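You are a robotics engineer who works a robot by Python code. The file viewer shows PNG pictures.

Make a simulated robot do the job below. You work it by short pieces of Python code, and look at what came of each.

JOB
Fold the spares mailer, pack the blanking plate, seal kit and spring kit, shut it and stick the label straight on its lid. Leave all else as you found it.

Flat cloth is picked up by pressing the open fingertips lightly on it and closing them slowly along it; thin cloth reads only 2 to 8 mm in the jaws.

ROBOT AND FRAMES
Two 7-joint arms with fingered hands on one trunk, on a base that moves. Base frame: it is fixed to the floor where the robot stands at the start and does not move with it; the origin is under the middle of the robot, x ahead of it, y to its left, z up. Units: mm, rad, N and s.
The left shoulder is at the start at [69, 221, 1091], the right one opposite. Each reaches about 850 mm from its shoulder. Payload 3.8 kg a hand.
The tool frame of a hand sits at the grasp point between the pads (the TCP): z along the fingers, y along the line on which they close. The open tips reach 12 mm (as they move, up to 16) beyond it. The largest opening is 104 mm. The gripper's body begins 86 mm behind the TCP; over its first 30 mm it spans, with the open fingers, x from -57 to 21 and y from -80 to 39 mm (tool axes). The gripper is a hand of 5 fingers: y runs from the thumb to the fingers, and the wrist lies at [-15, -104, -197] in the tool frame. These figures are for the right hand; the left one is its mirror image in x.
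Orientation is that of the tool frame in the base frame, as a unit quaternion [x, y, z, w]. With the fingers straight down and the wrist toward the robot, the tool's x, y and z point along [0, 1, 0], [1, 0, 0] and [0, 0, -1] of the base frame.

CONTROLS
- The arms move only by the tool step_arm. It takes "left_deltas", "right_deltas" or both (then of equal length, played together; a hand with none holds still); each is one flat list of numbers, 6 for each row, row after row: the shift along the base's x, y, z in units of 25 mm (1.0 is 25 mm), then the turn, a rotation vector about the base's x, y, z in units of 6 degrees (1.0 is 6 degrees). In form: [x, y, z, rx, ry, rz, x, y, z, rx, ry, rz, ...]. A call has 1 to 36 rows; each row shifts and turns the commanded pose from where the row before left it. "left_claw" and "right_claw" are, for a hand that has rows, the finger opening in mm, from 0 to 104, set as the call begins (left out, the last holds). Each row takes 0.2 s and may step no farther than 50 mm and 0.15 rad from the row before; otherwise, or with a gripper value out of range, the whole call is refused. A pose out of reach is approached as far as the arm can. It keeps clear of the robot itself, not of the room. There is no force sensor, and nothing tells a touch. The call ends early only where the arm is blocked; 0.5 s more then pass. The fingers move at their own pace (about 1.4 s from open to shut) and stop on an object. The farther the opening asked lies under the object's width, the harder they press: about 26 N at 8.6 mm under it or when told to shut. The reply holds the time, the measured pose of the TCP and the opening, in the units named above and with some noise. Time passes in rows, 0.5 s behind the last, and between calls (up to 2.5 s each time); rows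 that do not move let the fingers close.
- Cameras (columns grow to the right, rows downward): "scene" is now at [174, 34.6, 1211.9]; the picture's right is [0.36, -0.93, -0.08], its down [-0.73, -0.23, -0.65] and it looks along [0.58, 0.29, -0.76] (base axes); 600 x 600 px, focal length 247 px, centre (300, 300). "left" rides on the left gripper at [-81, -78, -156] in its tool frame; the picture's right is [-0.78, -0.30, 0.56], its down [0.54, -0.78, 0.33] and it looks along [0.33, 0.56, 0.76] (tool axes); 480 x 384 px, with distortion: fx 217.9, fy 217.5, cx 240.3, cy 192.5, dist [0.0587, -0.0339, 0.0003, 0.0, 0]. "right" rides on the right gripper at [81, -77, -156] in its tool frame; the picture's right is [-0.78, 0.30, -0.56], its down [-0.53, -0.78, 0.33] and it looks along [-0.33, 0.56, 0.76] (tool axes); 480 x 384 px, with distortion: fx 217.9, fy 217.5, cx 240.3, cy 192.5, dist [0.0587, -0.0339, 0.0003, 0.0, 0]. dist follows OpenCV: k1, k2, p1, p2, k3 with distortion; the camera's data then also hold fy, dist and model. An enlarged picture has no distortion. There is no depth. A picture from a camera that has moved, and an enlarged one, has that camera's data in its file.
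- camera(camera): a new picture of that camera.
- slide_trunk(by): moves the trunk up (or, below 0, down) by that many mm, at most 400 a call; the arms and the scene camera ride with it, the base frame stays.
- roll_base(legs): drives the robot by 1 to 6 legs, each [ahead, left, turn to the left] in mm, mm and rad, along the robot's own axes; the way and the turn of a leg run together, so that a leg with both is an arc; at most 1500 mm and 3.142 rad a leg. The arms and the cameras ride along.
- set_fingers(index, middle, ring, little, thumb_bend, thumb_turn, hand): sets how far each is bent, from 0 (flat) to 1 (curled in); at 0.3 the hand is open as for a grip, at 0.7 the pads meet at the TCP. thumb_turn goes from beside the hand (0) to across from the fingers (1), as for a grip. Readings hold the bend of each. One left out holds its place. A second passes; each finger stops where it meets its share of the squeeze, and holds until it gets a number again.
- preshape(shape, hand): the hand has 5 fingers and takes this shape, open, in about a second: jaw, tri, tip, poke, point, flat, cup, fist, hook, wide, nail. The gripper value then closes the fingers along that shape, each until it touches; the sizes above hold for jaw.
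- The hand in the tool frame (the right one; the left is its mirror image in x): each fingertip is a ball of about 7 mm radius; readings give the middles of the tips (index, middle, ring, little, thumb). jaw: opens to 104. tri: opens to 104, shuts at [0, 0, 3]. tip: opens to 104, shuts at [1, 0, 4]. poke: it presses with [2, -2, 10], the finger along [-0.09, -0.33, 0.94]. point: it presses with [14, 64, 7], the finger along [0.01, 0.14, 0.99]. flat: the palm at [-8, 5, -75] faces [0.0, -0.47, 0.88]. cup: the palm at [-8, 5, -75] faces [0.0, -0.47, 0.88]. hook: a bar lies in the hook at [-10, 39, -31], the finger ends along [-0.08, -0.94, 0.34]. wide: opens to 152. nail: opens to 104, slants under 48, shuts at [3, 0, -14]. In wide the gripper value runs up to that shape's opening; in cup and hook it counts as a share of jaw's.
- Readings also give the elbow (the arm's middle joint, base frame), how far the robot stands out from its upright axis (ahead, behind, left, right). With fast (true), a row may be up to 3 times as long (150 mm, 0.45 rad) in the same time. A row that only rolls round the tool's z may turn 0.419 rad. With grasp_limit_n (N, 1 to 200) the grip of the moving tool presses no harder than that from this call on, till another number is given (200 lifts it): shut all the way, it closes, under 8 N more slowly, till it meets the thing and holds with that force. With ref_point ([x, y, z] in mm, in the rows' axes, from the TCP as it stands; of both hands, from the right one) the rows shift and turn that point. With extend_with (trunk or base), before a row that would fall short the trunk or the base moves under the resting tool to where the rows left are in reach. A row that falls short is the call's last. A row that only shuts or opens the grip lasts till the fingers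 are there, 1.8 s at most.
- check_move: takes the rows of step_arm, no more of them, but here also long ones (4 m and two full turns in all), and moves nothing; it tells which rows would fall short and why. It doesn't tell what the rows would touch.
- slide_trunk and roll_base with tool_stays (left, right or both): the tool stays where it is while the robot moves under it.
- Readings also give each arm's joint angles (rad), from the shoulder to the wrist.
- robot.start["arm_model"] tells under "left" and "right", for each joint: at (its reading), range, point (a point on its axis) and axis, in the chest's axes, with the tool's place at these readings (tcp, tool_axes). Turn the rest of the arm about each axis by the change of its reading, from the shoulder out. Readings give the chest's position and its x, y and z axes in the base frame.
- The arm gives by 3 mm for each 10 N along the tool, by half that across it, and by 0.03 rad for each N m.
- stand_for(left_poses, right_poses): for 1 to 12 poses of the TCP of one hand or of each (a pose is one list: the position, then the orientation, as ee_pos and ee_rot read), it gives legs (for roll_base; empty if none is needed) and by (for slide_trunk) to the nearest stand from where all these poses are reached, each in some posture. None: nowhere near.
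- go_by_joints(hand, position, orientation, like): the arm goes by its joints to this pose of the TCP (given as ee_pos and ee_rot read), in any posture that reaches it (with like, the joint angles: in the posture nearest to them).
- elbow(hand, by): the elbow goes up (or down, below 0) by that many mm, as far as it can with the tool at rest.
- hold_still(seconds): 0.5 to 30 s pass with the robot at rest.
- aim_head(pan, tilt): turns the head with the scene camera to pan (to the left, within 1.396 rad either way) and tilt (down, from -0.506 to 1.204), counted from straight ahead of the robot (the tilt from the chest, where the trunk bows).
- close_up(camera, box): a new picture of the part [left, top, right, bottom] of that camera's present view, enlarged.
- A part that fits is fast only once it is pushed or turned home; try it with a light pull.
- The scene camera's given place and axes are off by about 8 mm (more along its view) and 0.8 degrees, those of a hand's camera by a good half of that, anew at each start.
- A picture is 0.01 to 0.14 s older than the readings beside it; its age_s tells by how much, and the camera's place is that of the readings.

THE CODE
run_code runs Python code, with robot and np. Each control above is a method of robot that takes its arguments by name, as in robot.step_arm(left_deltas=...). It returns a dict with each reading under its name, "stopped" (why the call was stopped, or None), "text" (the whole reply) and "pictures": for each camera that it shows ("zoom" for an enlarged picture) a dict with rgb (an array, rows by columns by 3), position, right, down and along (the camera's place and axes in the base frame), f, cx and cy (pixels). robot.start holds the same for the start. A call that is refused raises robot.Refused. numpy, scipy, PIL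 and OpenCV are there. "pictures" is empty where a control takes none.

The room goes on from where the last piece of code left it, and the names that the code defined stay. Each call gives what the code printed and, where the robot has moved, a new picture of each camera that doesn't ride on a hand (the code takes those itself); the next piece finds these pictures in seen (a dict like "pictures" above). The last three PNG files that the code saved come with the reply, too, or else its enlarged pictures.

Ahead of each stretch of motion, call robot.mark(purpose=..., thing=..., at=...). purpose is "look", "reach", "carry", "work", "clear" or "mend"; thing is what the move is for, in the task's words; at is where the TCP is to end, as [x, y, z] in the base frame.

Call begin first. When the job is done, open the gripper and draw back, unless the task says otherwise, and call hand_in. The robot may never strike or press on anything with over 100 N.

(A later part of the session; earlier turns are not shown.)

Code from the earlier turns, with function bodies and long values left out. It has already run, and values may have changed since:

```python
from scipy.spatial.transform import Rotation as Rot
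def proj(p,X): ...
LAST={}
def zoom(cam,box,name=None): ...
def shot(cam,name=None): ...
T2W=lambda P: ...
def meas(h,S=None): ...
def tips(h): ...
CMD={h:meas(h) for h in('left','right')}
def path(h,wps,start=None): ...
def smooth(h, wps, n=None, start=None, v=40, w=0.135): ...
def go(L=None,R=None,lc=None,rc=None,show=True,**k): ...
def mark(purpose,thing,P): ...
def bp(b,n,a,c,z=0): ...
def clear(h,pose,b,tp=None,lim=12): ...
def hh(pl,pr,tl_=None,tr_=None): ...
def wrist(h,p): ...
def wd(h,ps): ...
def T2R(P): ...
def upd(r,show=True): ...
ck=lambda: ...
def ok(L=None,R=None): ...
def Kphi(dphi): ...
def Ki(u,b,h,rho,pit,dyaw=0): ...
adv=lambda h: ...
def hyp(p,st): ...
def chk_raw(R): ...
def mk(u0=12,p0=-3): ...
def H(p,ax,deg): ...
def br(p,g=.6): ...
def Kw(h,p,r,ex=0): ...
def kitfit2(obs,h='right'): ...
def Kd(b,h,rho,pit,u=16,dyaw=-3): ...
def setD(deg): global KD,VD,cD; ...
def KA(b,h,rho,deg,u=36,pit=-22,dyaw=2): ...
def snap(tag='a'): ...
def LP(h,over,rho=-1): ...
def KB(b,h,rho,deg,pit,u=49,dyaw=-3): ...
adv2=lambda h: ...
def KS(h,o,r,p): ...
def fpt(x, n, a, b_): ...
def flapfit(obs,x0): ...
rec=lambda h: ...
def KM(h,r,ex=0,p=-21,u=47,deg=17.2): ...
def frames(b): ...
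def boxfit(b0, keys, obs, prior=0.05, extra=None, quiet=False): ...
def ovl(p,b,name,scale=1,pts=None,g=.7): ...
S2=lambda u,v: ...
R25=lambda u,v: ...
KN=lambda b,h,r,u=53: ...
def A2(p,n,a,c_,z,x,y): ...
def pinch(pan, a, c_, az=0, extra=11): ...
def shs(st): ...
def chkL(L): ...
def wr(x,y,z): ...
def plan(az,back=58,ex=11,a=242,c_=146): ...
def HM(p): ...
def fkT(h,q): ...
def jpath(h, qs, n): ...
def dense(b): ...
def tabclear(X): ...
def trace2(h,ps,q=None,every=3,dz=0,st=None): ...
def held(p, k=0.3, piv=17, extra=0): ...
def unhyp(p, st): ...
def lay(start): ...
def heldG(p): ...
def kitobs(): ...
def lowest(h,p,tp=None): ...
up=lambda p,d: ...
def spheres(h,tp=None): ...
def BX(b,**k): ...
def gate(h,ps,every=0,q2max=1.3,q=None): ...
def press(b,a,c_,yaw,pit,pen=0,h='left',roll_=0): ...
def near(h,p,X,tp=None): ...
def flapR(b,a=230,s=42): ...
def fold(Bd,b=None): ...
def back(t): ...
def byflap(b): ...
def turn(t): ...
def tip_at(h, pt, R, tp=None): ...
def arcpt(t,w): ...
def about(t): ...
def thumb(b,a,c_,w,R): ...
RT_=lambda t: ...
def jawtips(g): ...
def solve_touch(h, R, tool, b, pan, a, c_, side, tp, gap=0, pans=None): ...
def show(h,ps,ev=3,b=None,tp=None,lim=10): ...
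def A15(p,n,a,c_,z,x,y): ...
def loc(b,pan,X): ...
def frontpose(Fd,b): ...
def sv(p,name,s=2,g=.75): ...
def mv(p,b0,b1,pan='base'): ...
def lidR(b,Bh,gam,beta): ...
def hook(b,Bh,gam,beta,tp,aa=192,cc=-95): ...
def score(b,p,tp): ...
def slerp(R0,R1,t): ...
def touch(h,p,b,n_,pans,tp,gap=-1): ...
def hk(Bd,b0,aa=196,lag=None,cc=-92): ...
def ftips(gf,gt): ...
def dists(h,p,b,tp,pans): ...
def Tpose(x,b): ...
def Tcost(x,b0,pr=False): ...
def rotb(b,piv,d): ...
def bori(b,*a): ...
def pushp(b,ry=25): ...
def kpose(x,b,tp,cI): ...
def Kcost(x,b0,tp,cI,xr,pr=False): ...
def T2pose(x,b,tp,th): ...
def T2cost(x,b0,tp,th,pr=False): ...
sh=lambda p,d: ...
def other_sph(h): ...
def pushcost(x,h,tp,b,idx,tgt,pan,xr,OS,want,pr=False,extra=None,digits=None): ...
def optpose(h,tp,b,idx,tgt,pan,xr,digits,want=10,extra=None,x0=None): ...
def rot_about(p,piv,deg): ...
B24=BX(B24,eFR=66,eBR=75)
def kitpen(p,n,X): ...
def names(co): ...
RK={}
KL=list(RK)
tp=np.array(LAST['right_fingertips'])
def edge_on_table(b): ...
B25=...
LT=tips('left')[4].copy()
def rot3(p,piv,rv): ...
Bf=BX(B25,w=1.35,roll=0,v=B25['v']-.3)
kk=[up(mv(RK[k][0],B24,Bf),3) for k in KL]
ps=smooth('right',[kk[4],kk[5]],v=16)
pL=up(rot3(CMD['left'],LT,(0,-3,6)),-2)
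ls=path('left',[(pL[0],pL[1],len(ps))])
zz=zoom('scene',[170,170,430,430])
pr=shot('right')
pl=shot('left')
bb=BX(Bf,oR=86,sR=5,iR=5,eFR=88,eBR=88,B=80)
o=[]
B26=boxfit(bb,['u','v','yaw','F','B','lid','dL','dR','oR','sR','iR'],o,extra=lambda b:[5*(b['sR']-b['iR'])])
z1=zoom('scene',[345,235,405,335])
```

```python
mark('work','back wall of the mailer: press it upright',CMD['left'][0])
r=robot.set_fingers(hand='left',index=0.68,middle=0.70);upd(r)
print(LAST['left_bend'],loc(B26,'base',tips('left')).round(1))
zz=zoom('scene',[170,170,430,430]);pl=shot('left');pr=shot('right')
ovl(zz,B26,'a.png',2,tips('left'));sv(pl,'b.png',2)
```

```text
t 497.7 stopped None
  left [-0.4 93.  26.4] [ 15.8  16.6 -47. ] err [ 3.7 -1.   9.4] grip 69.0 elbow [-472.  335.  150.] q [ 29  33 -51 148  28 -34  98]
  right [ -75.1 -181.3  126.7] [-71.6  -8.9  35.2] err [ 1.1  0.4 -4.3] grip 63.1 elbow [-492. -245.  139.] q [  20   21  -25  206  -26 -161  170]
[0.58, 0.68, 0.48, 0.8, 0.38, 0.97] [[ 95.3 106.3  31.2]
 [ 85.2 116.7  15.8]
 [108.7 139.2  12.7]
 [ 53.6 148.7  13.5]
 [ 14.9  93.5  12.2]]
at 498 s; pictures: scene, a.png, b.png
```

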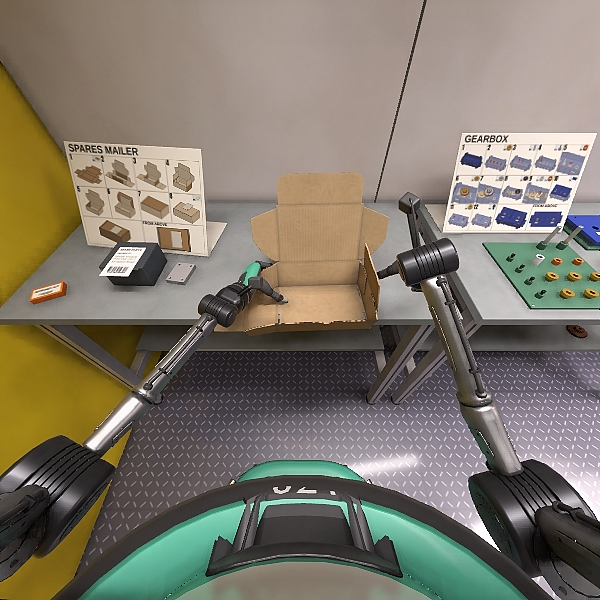

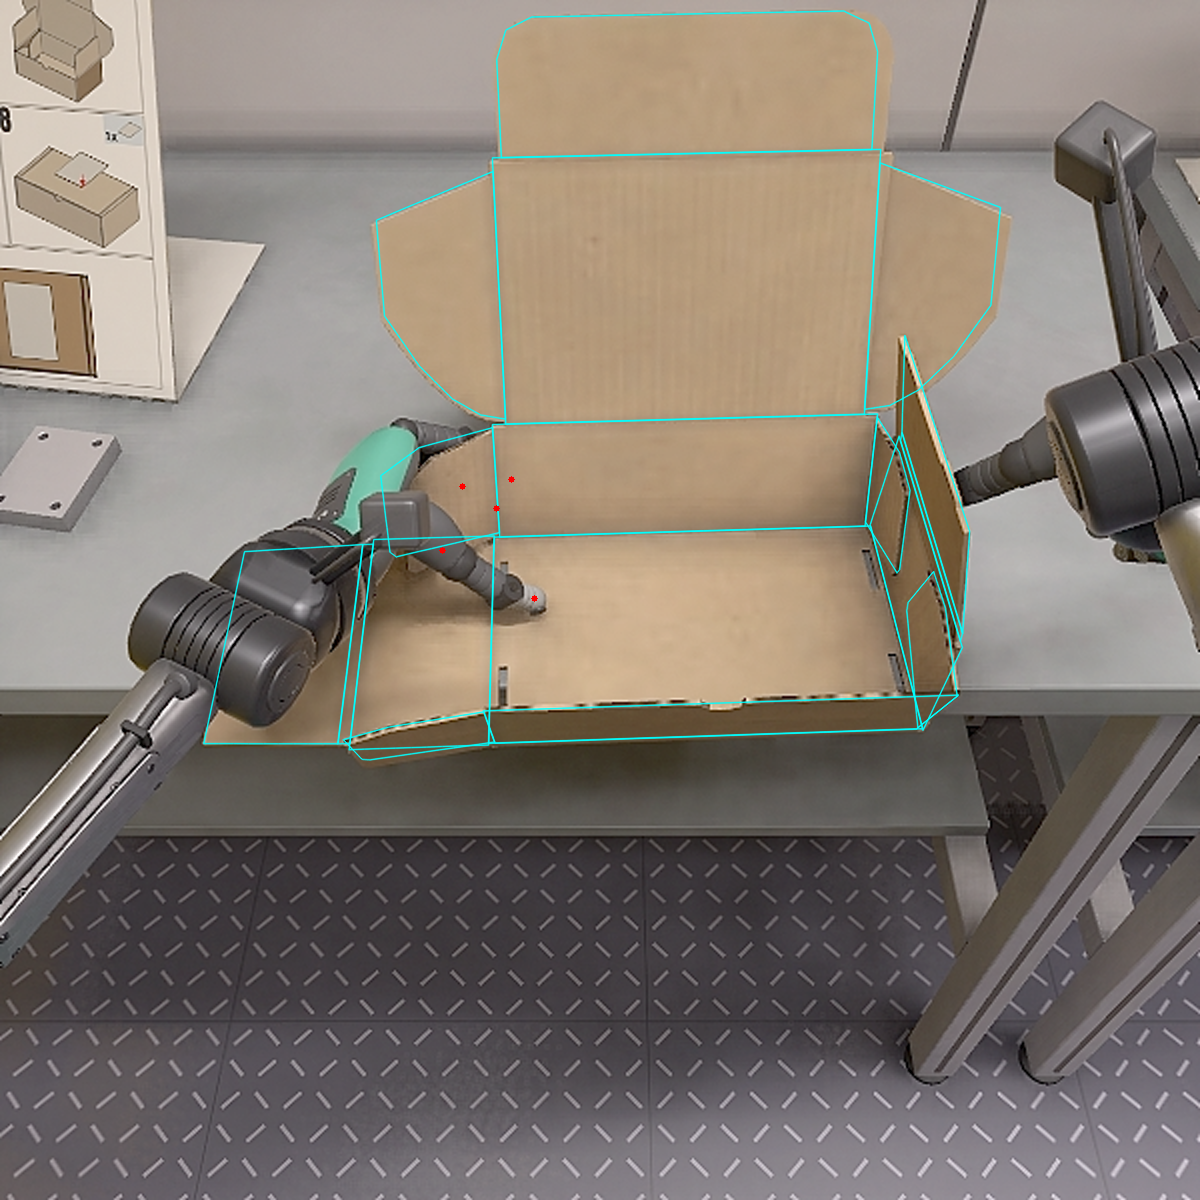

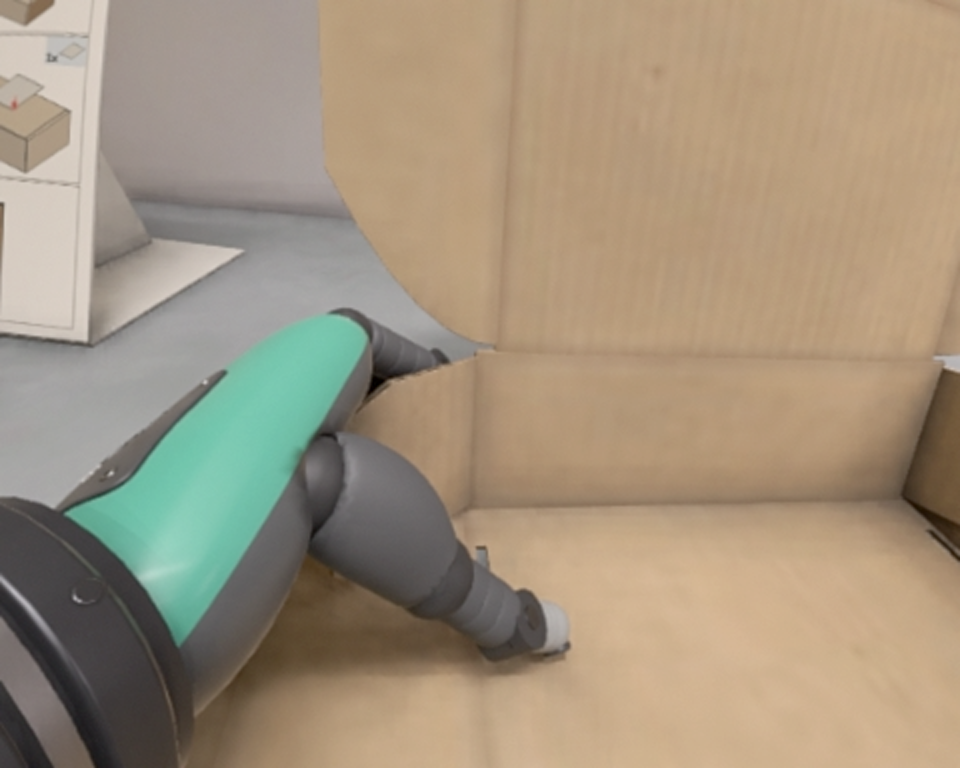

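```python
LT=tips('left')[4].copy();tl=np.array(LAST['left_fingertips'])
B27=BX(B26,B=73,eBL=50,u=B26['u']-.5)
print(clear('left',meas('left'),B27,lim=14))
for rv in [(0,-10,0),(0,-15,0),(0,-15,-4),(-4,-15,0),(4,-15,-4),(0,-20,-4),(4,-20,-6)]:
    p=rot3(meas('left'),LT,rv);X=loc(B27,'base',tl@p[1].T+p[0])
    Bv=90-np.degrees(np.arctan2(X[0,0]-8.8-76,X[0,2]))
    print(rv,round(Bv),clear('left',p,BX(B27,B=Bv,lid=-6),lim=12),X.round().astype(int).tolist(),T2R(wrist('left',p)).round(),wd('left',[p]))
```

```text
{'base': ('thumbtip', 3.5), 'B': ('middletip', -3.7), 'dL': ('index', 6.9), 'eBL': ('middletip', -3.7), 'oL': ('littletip', 5.0), 'table': ('thumbtip', 6.1)}
(0, -10, 0) 82 {'base': ('thumbtip', 3.5), 'B': ('middletip', -4.4), 'lid': ('index', 10.8), 'dL': ('index', -1.1), 'eBL': ('middletip', -4.4), 'eFL': ('wrist', 8.2), 'oL': ('littletip', 11.3), 'table': ('thumbtip', 6.1)} [[91, 106, 45], [84, 117, 28], [108, 139, 29], [53, 149, 20], [15, 93, 12]] [401. 176. 943.] [500.]
(0, -15, 0) 86 {'base': ('thumbtip', 3.5), 'B': ('middletip', -4.1), 'lid': ('index', 7.8), 'dL': ('index', -5.1), 'eBL': ('middletip', -4.1), 'eFL': ('wrist', 0.6), 'table': ('thumbtip', 6.1)} [[88, 107, 51], [82, 117, 34], [106, 139, 36], [53, 149, 23], [15, 93, 12]] [394. 176. 932.] [503.]
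(0, -15, -4) 85 {'base': ('thumbtip', 3.5), 'B': ('middletip', -3.4), 'lid': ('index', 4.9), 'dL': ('index', -8.9), 'eBL': ('middletip', -2.2), 'eFL': ('wrist', 8.8), 'table': ('thumbtip', 6.1)} [[89, 101, 51], [84, 112, 34], [109, 133, 37], [56, 146, 23], [15, 93, 12]] [403. 184. 933.] [508.]
(-4, -15, 0) 86 {'base': ('thumbtip', 3.5), 'B': ('middletip', -3.6), 'lid': ('index', 10.9), 'dL': ('index', 0.2), 'eBL': ('middletip', -3.6), 'eFL': ('wrist', 0.9), 'oL': ('littletip', 10.5), 'table': ('thumbtip', 6.1)} [[88, 109, 50], [83, 118, 32], [106, 140, 33], [53, 149, 19], [15, 93, 12]] [395. 181. 922.] [509.]
(4, -15, -4) 86 {'base': ('thumbtip', 3.5), 'B': ('middletip', -3.5), 'lid': ('index', 1.9), 'dL': ('index', -9.4), 'eBL': ('middle', -2.3), 'eFL': ('wrist', 9.2), 'table': ('thumbtip', 6.1)} [[89, 99, 52], [84, 111, 35], [108, 132, 40], [56, 145, 27], [15, 93, 12]] [402. 178. 942.] [502.]
(0, -20, -4) 90 {'base': ('thumbtip', 3.5), 'B': ('middletip', -3.1), 'lid': ('index', 2.3), 'dL': ('index', -9.3), 'eBL': ('middletip', -2.1), 'eFL': ('wrist', 3.0), 'table': ('thumbtip', 6.1)} [[85, 101, 58], [82, 112, 40], [106, 133, 45], [55, 146, 27], [15, 93, 12]] [398. 184. 921.] [512.]
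(4, -20, -6) 90 {'base': ('thumbtip', 3.5), 'B': ('middletip', -2.8), 'lid': ('index', 0.1), 'dL': ('index', -9.3), 'eBL': ('middle', -1.4), 'eFL': ('wrist', 6.2), 'table': ('thumbtip', 6.1)} [[85, 97, 58], [82, 109, 41], [107, 128, 48], [56, 144, 31], [15, 93, 12]] [401. 183. 931.] [507.]
at 498 s; pictures: none, as the robot has not moved
```

```python
rv=(-5,-14,-1.5)
p=rot3(meas('left'),LT,rv);X=loc(B27,'base',tl@p[1].T+p[0]);Bv=90-np.degrees(np.arctan2(X[0,0]-8.8-76,X[0,2]));print(Bv,clear('left',p,BX(B27,B=Bv,lid=-6),lim=12))
pL=rot3(CMD['left'],LT,rv)
B28=BX(B27,B=85,lid=-6,oR=90,eFR=90,eBR=90,F=70)
RK2={}
for ang,a_,c__,xr in [((90,16,16),-22,-250,(-78,-12,32)),((90,30,32),-24,-250,(-82,-16,30)),((90,35,55),-26,-250,(-85,-18,28))]:
    b=BX(B28,oR=ang[0],sR=ang[1],iR=ang[2]);print(ang,end=' ')
    p,x=optpose('right',tp,b,4,bp(b,'iR',a_,c__,-9.2),['iR'],xr,('thumb',),want=8)
    RK2[ang]=(p,x,b);print('     tips',loc(b,'base',tp@p[1].T+p[0]).round().astype(int).tolist(),hh(pL,p))
ps=smooth('right',[up(v[0],3) for v in RK2.values()],v=13,w=.06)
ls=path('left',[(pL[0],pL[1],5)])
ps=[CMD['right']]*2+ps
print(len(ps));gate('right',ps,3);gate('left',ls,2);ok(ls,ps)
```

```text
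84.51620196151865 {'base': ('thumbtip', 3.5), 'B': ('middletip', -3.7), 'lid': ('index', 10.8), 'dL': ('index', 0.7), 'eBL': ('middletip', -3.7), 'eFL': ('wrist', 5.4), 'oL': ('littletip', 9.1), 'table': ('thumbtip', 6.1)}
(90, 16, 16) [-78. -12.  32.] {'iR*': 9} wrist [ 379. -151. 1151.]
     tips [[-1, -172, 114], [-15, -174, 106], [-33, -177, 100], [-49, -182, 103], [-22, -99, 128]] ('thumbtip', 'thumbtip', 220)
(90, 30, 32) [-82. -16.  30.] {'iR*': 9} wrist [ 384. -132. 1141.]
     tips [[-8, -150, 92], [-23, -150, 86], [-41, -152, 80], [-57, -156, 83], [-24, -77, 112]] ('thumbtip', 'thumbtip', 193)
(90, 35, 55) [-85. -18.  28.] {'oR': 11, 'iR*': 9} wrist [ 388. -122. 1123.]
     tips [[-14, -140, 67], [-29, -139, 61], [-47, -140, 56], [-64, -143, 60], [-26, -66, 90]] ('thumbtip', 'thumbtip', 173)
9
   0 [  21.   21.  -23.  207.  -22. -162.  168.] elbow [-491. -245.  139.] wd [369.]
   3 [  26.   14.  -28.  202.  -29. -173.  174.] elbow [-478. -224.  139.] wd [380.]
   6 [  25.    7.  -31.  197.  -33. -176.  182.] elbow [-478. -201.  138.] wd [394.]
   8 [  24.    4.  -31.  192.  -34. -176.  187.] elbow [-482. -193.  136.] wd [405.]
right end q [  24.    4.  -31.  192.  -34. -176.  187.] bad []
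   0 [ 26.  33. -50. 145.  26. -23.  97.] elbow [-481.  333.  148.] wd [503.]
   2 [ 24.  33. -50. 142.  26.  -8.  96.] elbow [-486.  332.  146.] wd [509.]
   4 [ 23.  32. -51. 137.  25.   7.  95.] elbow [-488.  331.  145.] wd [518.]
left end q [ 23.  32. -51. 137.  25.   7.  95.] bad []
check 9 rows: every row is in reach
left fingertips at the last pose, as now bent (base frame): [[643.0, 50.0, 890.0], [638.0, 59.0, 875.0], [656.0, 88.0, 877.0], [602.0, 78.0, 861.0], [587.0, 12.0, 855.0]]
right fingertips at the last pose, as now bent (base frame): [[644.0, -214.0, 919.0], [630.0, -219.0, 911.0], [614.0, -226.0, 907.0], [599.0, -235.0, 910.0], [607.0, -150.0, 939.0]]
at 498 s; pictures: scene
```

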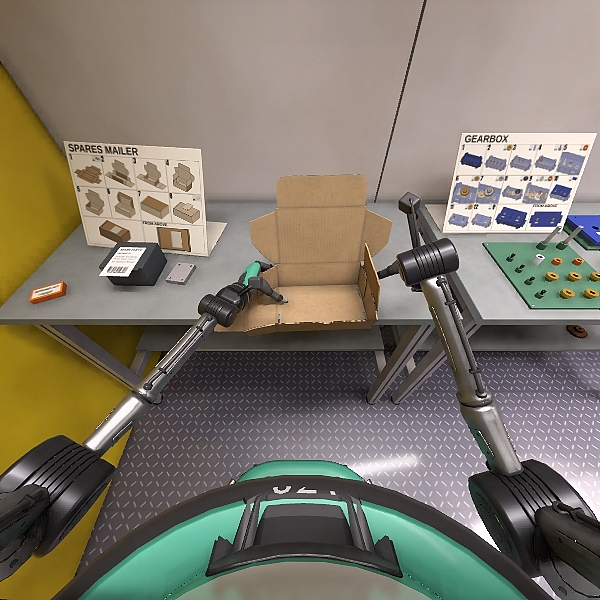

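```python
zz=zoom('scene',[170,170,430,430]);pl=shot('left')
ovl(zz,B28,'a.png',2,tips('left'));ovl(pl,B28,'b.png',2)
r=robot.camera(camera='left');print([k for k in r],r['text'][:600])
```

```text
['stopped', 'text', 'taken', 'pictures'] taken
at 498 s; pictures: a.png, b.png
```

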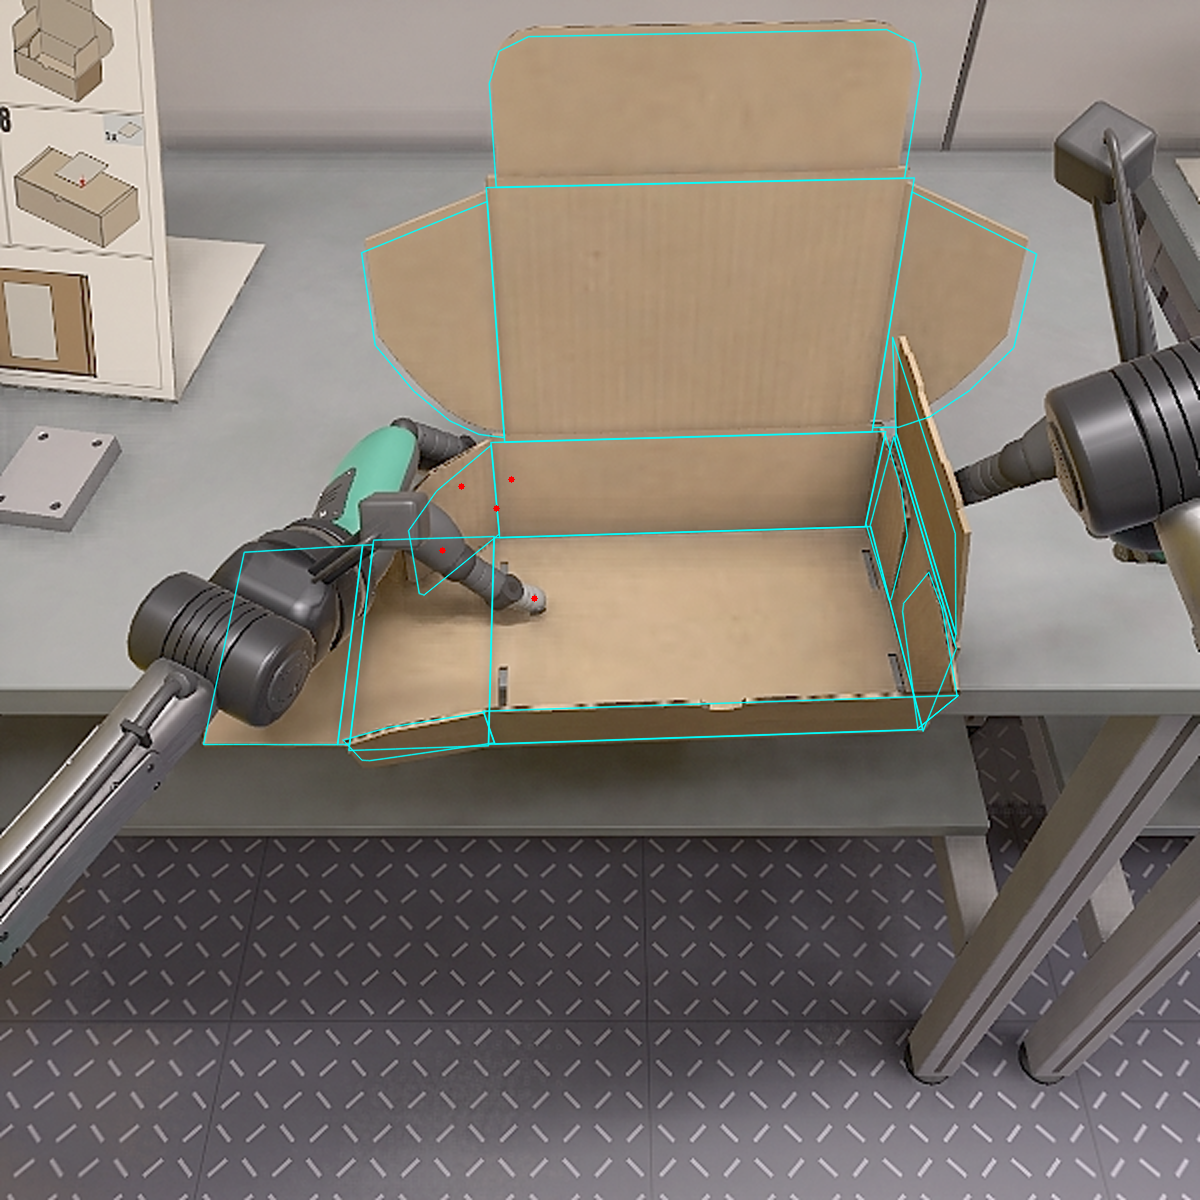

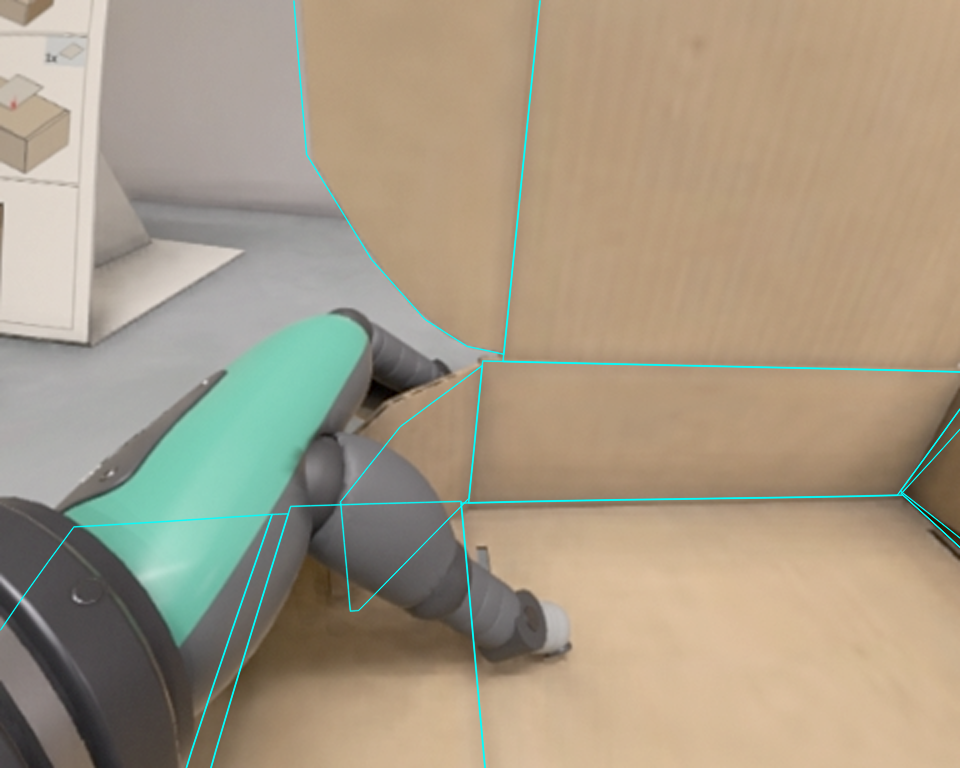

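```python
ps=smooth('right',[up(v[0],3) for v in RK2.values()],v=13,w=.06)
mark('work','right inner wall of the mailer: roll it over the ears',ps[-1][0])
go(None,ps)
zz=zoom('scene',[170,170,430,430]);pr=shot('right');pl=shot('left')
bb=list(RK2.values())[-1][2]
ovl(zz,bb,'a.png',2,tips('right'));sv(pl,'b.png',2);ovl(pr,bb,'c.png',2);print(LAST['left_bend'],LAST['right_bend'])
```

```text
t 500.1 stopped None
  left [-0.7 93.1 26.3] [ 15.9  16.5 -47. ] err [ 3.4 -0.9  9.3] grip 60.8 elbow [-474.  333.  148.] q [ 28  33 -50 148  28 -34  98]
  right [ -88.4 -127.1   83. ] [-83.4 -17.2  28.2] err [ 1.9 -0.6 -1.9] grip 67.0 elbow [-461. -241.  146.] q [  32   22  -45  191  -18 -180  205]
[0.64, 0.69, 0.48, 0.81, 0.38, 0.97] [0.46, 0.47, 0.46, 0.46, 0.43, 0.98]
at 500 s; pictures: scene, a.png, b.png, c.png
```

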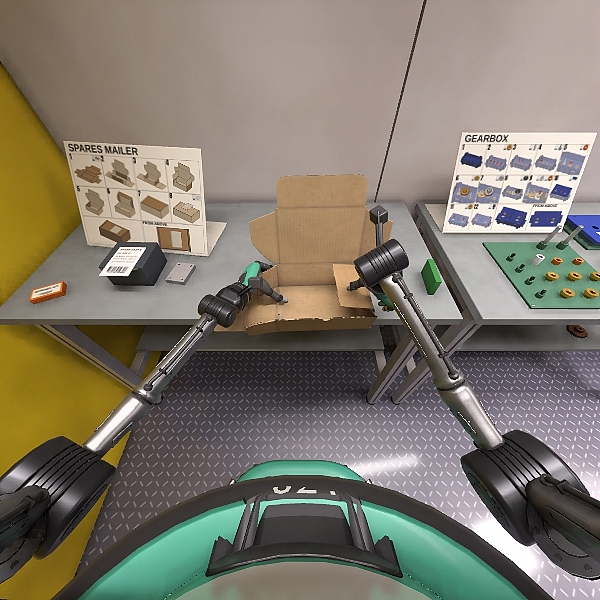

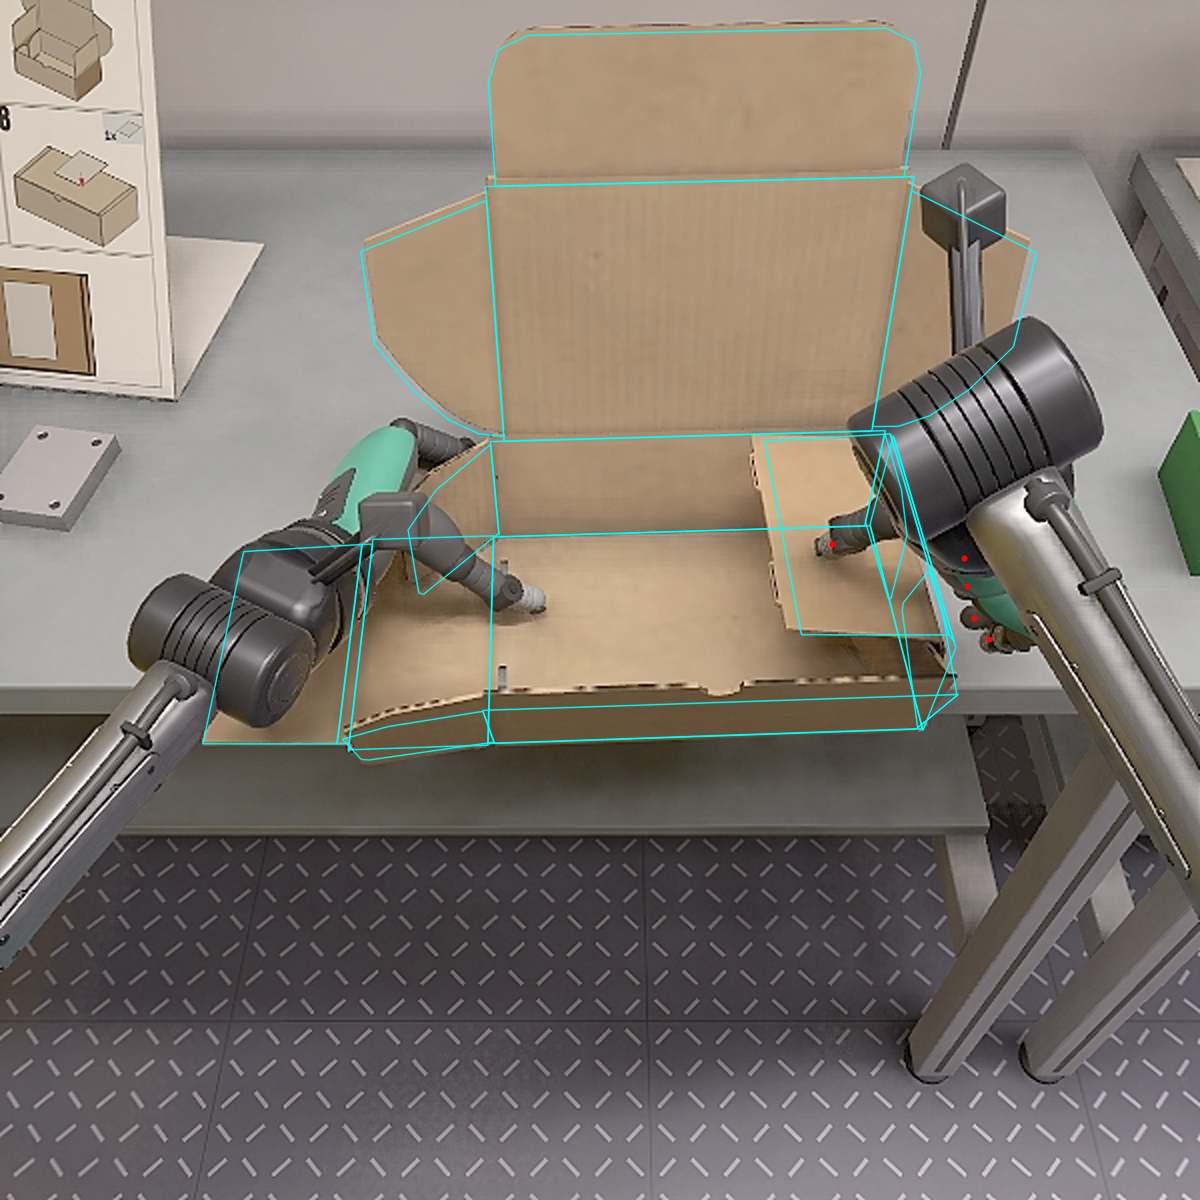

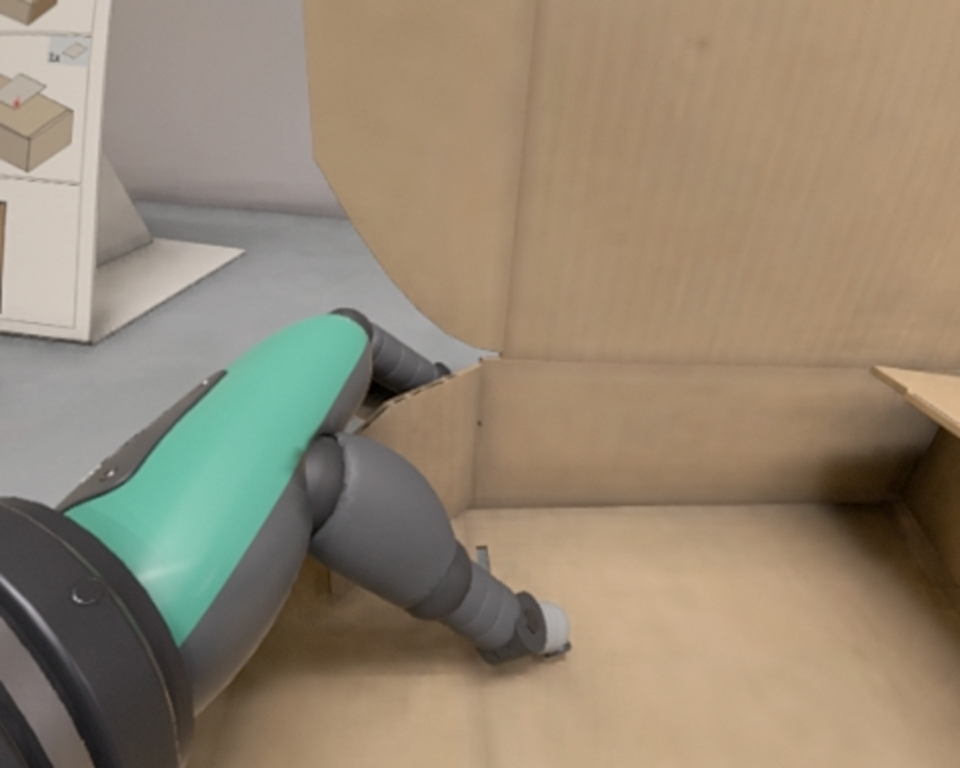

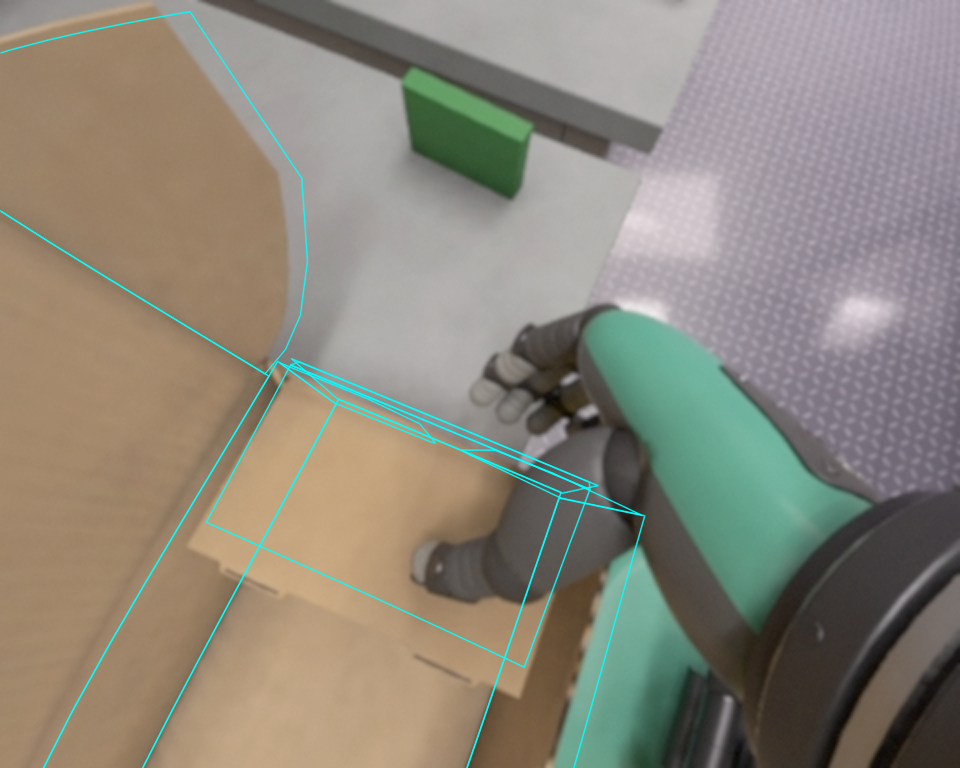

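```python
o=[]
A2(zz,'lid',299,107.5,0,487,178);A2(zz,'dL',268,173.5,0,365,243)
A2(zz,'F',-151,0,0,722,686);A2(zz,'F',-151,-115.5,0,953,679);A2(zz,'F',-151,115.5,0,482,693);A2(zz,'iR',-70,-273,0,786,628);A2(zz,'iR',70,-273,0,752,437);A2(zz,'iL',-70,273,0,205,743);A2(zz,'B',151,115.5,0,491,439)
A2(pl,'base',75,-114,1.3,903,499);A2(pl,'B',151,115.5,0,480,359);A2(pl,'dL',216,173.5,0,314,160);A2(pl,'iR',70,-273,0,874,370)
A2(pr,'iR',70,-273,0,190,545);A2(pr,'iR',-70,-273,0,520,697);A2(pr,'sR',73,-198,0,290,380)
B29=boxfit(bb,['u','v','yaw','F','B','lid','oR','sR','iR'],o,extra=lambda b:[.3*(b['sR']-b['iR'])])
print(loc(B29,'iR',tips('right')).round(1),loc(B29,'base',tips('right')).round(1))
z1=zoom('scene',[345,290,395,340]);z2=zoom('right',[115,160,175,208]);sv(z1,'a.png',1.5);sv(z2,'b.png',2);ovl(zz,B29,'c.png',2)
```

```text
{'u': -71.5, 'v': -20.6, 'yaw': 2.1, 'F': 77.1, 'B': 81.1, 'lid': -4.7, 'oR': 96.1, 'sR': 39.3, 'iR': 39.4}
res [0.1 0.6 1.5 0.8 0.3 1.4 0.7 0.6 0.9 2.8 1.2 1.5 1.6 1.2 0.7 0.7]
[[ -11.2 -165.7    7.6]
 [ -25.9 -165.8   13.7]
 [ -43.8 -164.5   18.8]
 [ -60.6 -161.8   14.9]
 [ -20.5 -244.2   -9.5]] [[ -11.2 -140.8   68.9]
 [ -25.9 -140.1   62.8]
 [ -43.8 -141.    57.6]
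 [ -60.6 -144.    61.2]
 [ -20.5  -64.1   93. ]]
at 500 s; pictures: a.png, b.png, c.png
```

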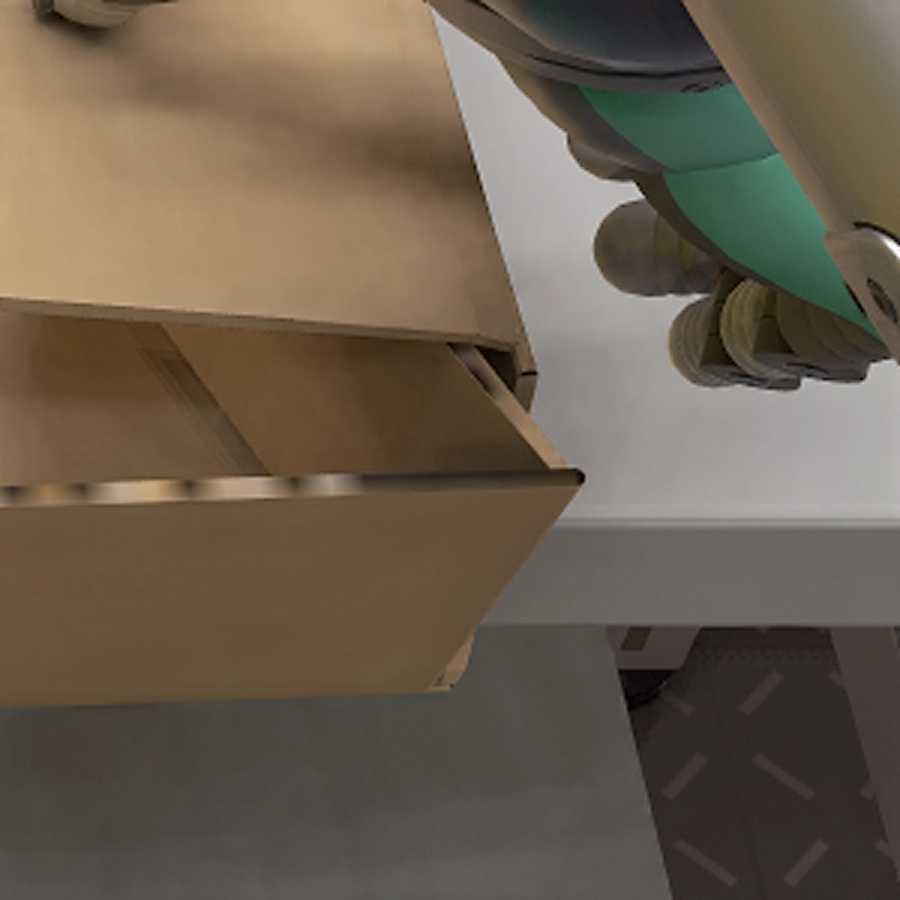

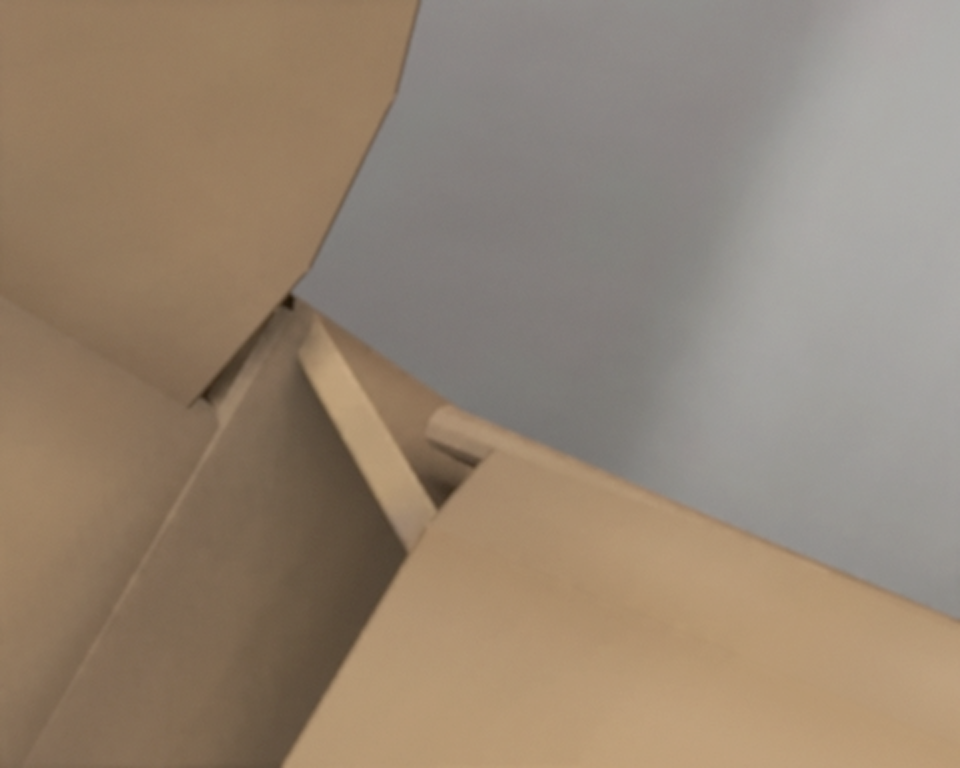

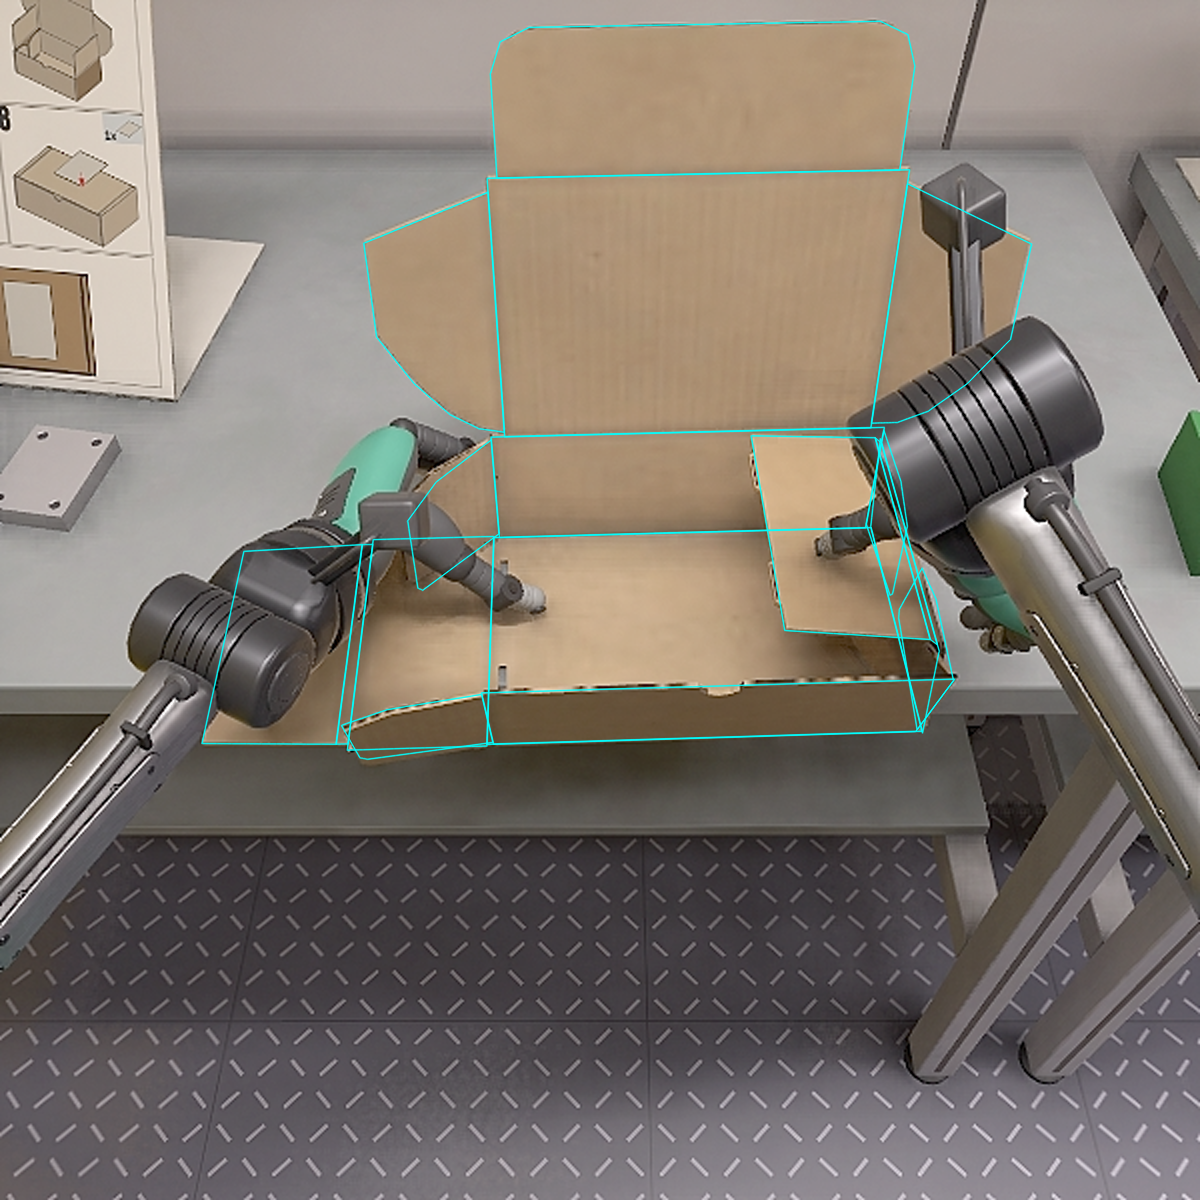

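```python
for e in (95,105,115,125):
    b=BX(B29,eBR=e,eFR=e)
    d1=proj(z2,T2W(np.array([bp(b,'eBR',149,-116),bp(b,'eBR',147.5,-136)])))*2;d2=proj(z1,T2W(np.array([bp(b,'eFR',-149,-116),bp(b,'eFR',-147.5,-136)])))*1.5
    f_=lambda d:np.degrees(np.arctan2(*(d[1]-d[0])[::-1])).round(1)
    print(e,d1.round().tolist(),f_(d1),d2.round().tolist(),f_(d2))
print(np.degrees(np.arctan2(530-338,422-312)),np.degrees(np.arctan2(346-468,463-557)))
z3=zoom('left',[400,150,480,290]);sv(z3,'a.png',2,.55)
```

```text
95 [[359.0, 327.0], [629.0, 468.0]] 27.7 [[568.0, 491.0], [524.0, 352.0]] -107.3
105 [[358.0, 328.0], [591.0, 517.0]] 39.1 [[567.0, 491.0], [498.0, 357.0]] -117.3
115 [[357.0, 329.0], [546.0, 560.0]] 50.8 [[566.0, 491.0], [473.0, 366.0]] -126.7
125 [[356.0, 330.0], [495.0, 597.0]] 62.5 [[566.0, 492.0], [451.0, 380.0]] -135.7
60.190885793293475 -127.61395684873274
at 500 s; pictures: a.png
```

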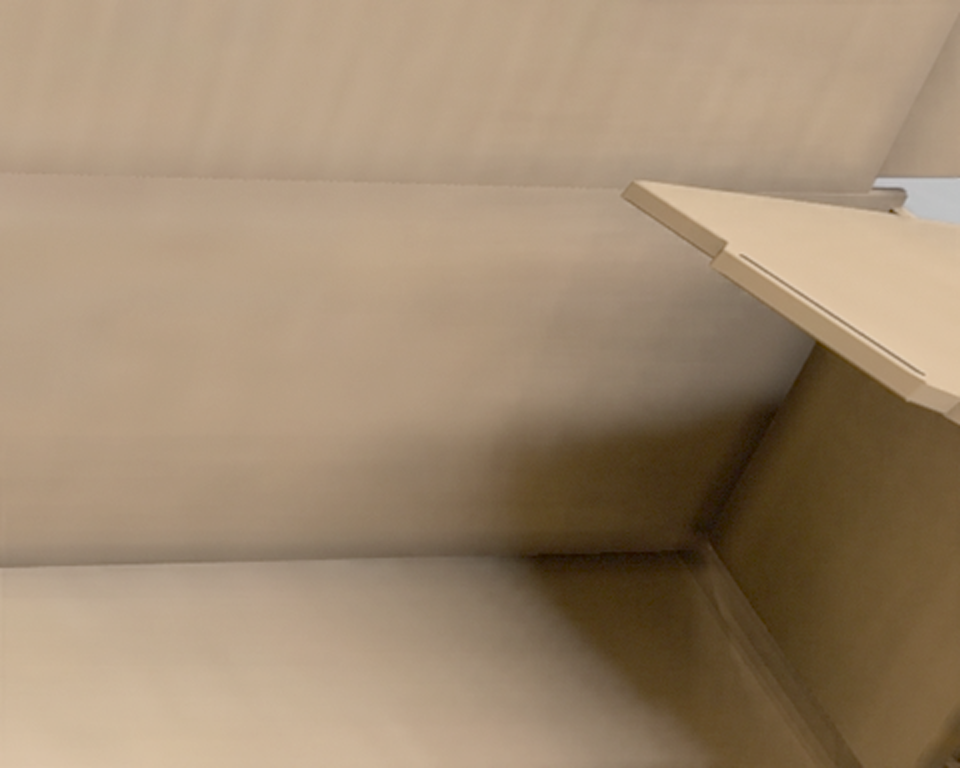

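```python
cdir=frames(B29)['base'][:3,1]
c0=CMD['right'];p=(c0[0]-cdir*12+[0,0,1],c0[1])
ps=path('right',[(p[0],p[1],3)])
mark('work','right side wall of the mailer: set it upright',p[0])
go(None,ps)
zz=zoom('scene',[170,170,430,430]);pr=shot('right');z1=zoom('scene',[345,290,395,340]);z2=zoom('right',[115,160,175,208])
ovl(zz,BX(B29,oR=89,sR=42,iR=42),'a.png',2,tips('right'));sv(z1,'b.png',1.5);sv(z2,'c.png',1.5);print(LAST['left_bend'],LAST['right_bend'])
```

```text
t 501.1 stopped None
  left [-0.8 93.1 26.3] [ 16.   16.7 -47.2] err [ 3.3 -0.9  9.3] grip 60.6 elbow [-472.  333.  151.] q [ 28  33 -50 148  28 -34  98]
  right [ -87.9 -137.1   84.9] [-83.3 -17.5  28.2] err [ 2.   1.3 -1. ] grip 65.5 elbow [-466. -246.  146.] q [  31   23  -42  192  -16 -180  204]
[0.65, 0.69, 0.48, 0.8, 0.38, 0.97] [0.46, 0.47, 0.46, 0.46, 0.44, 1.0]
at 501 s; pictures: scene, a.png, b.png, c.png
```

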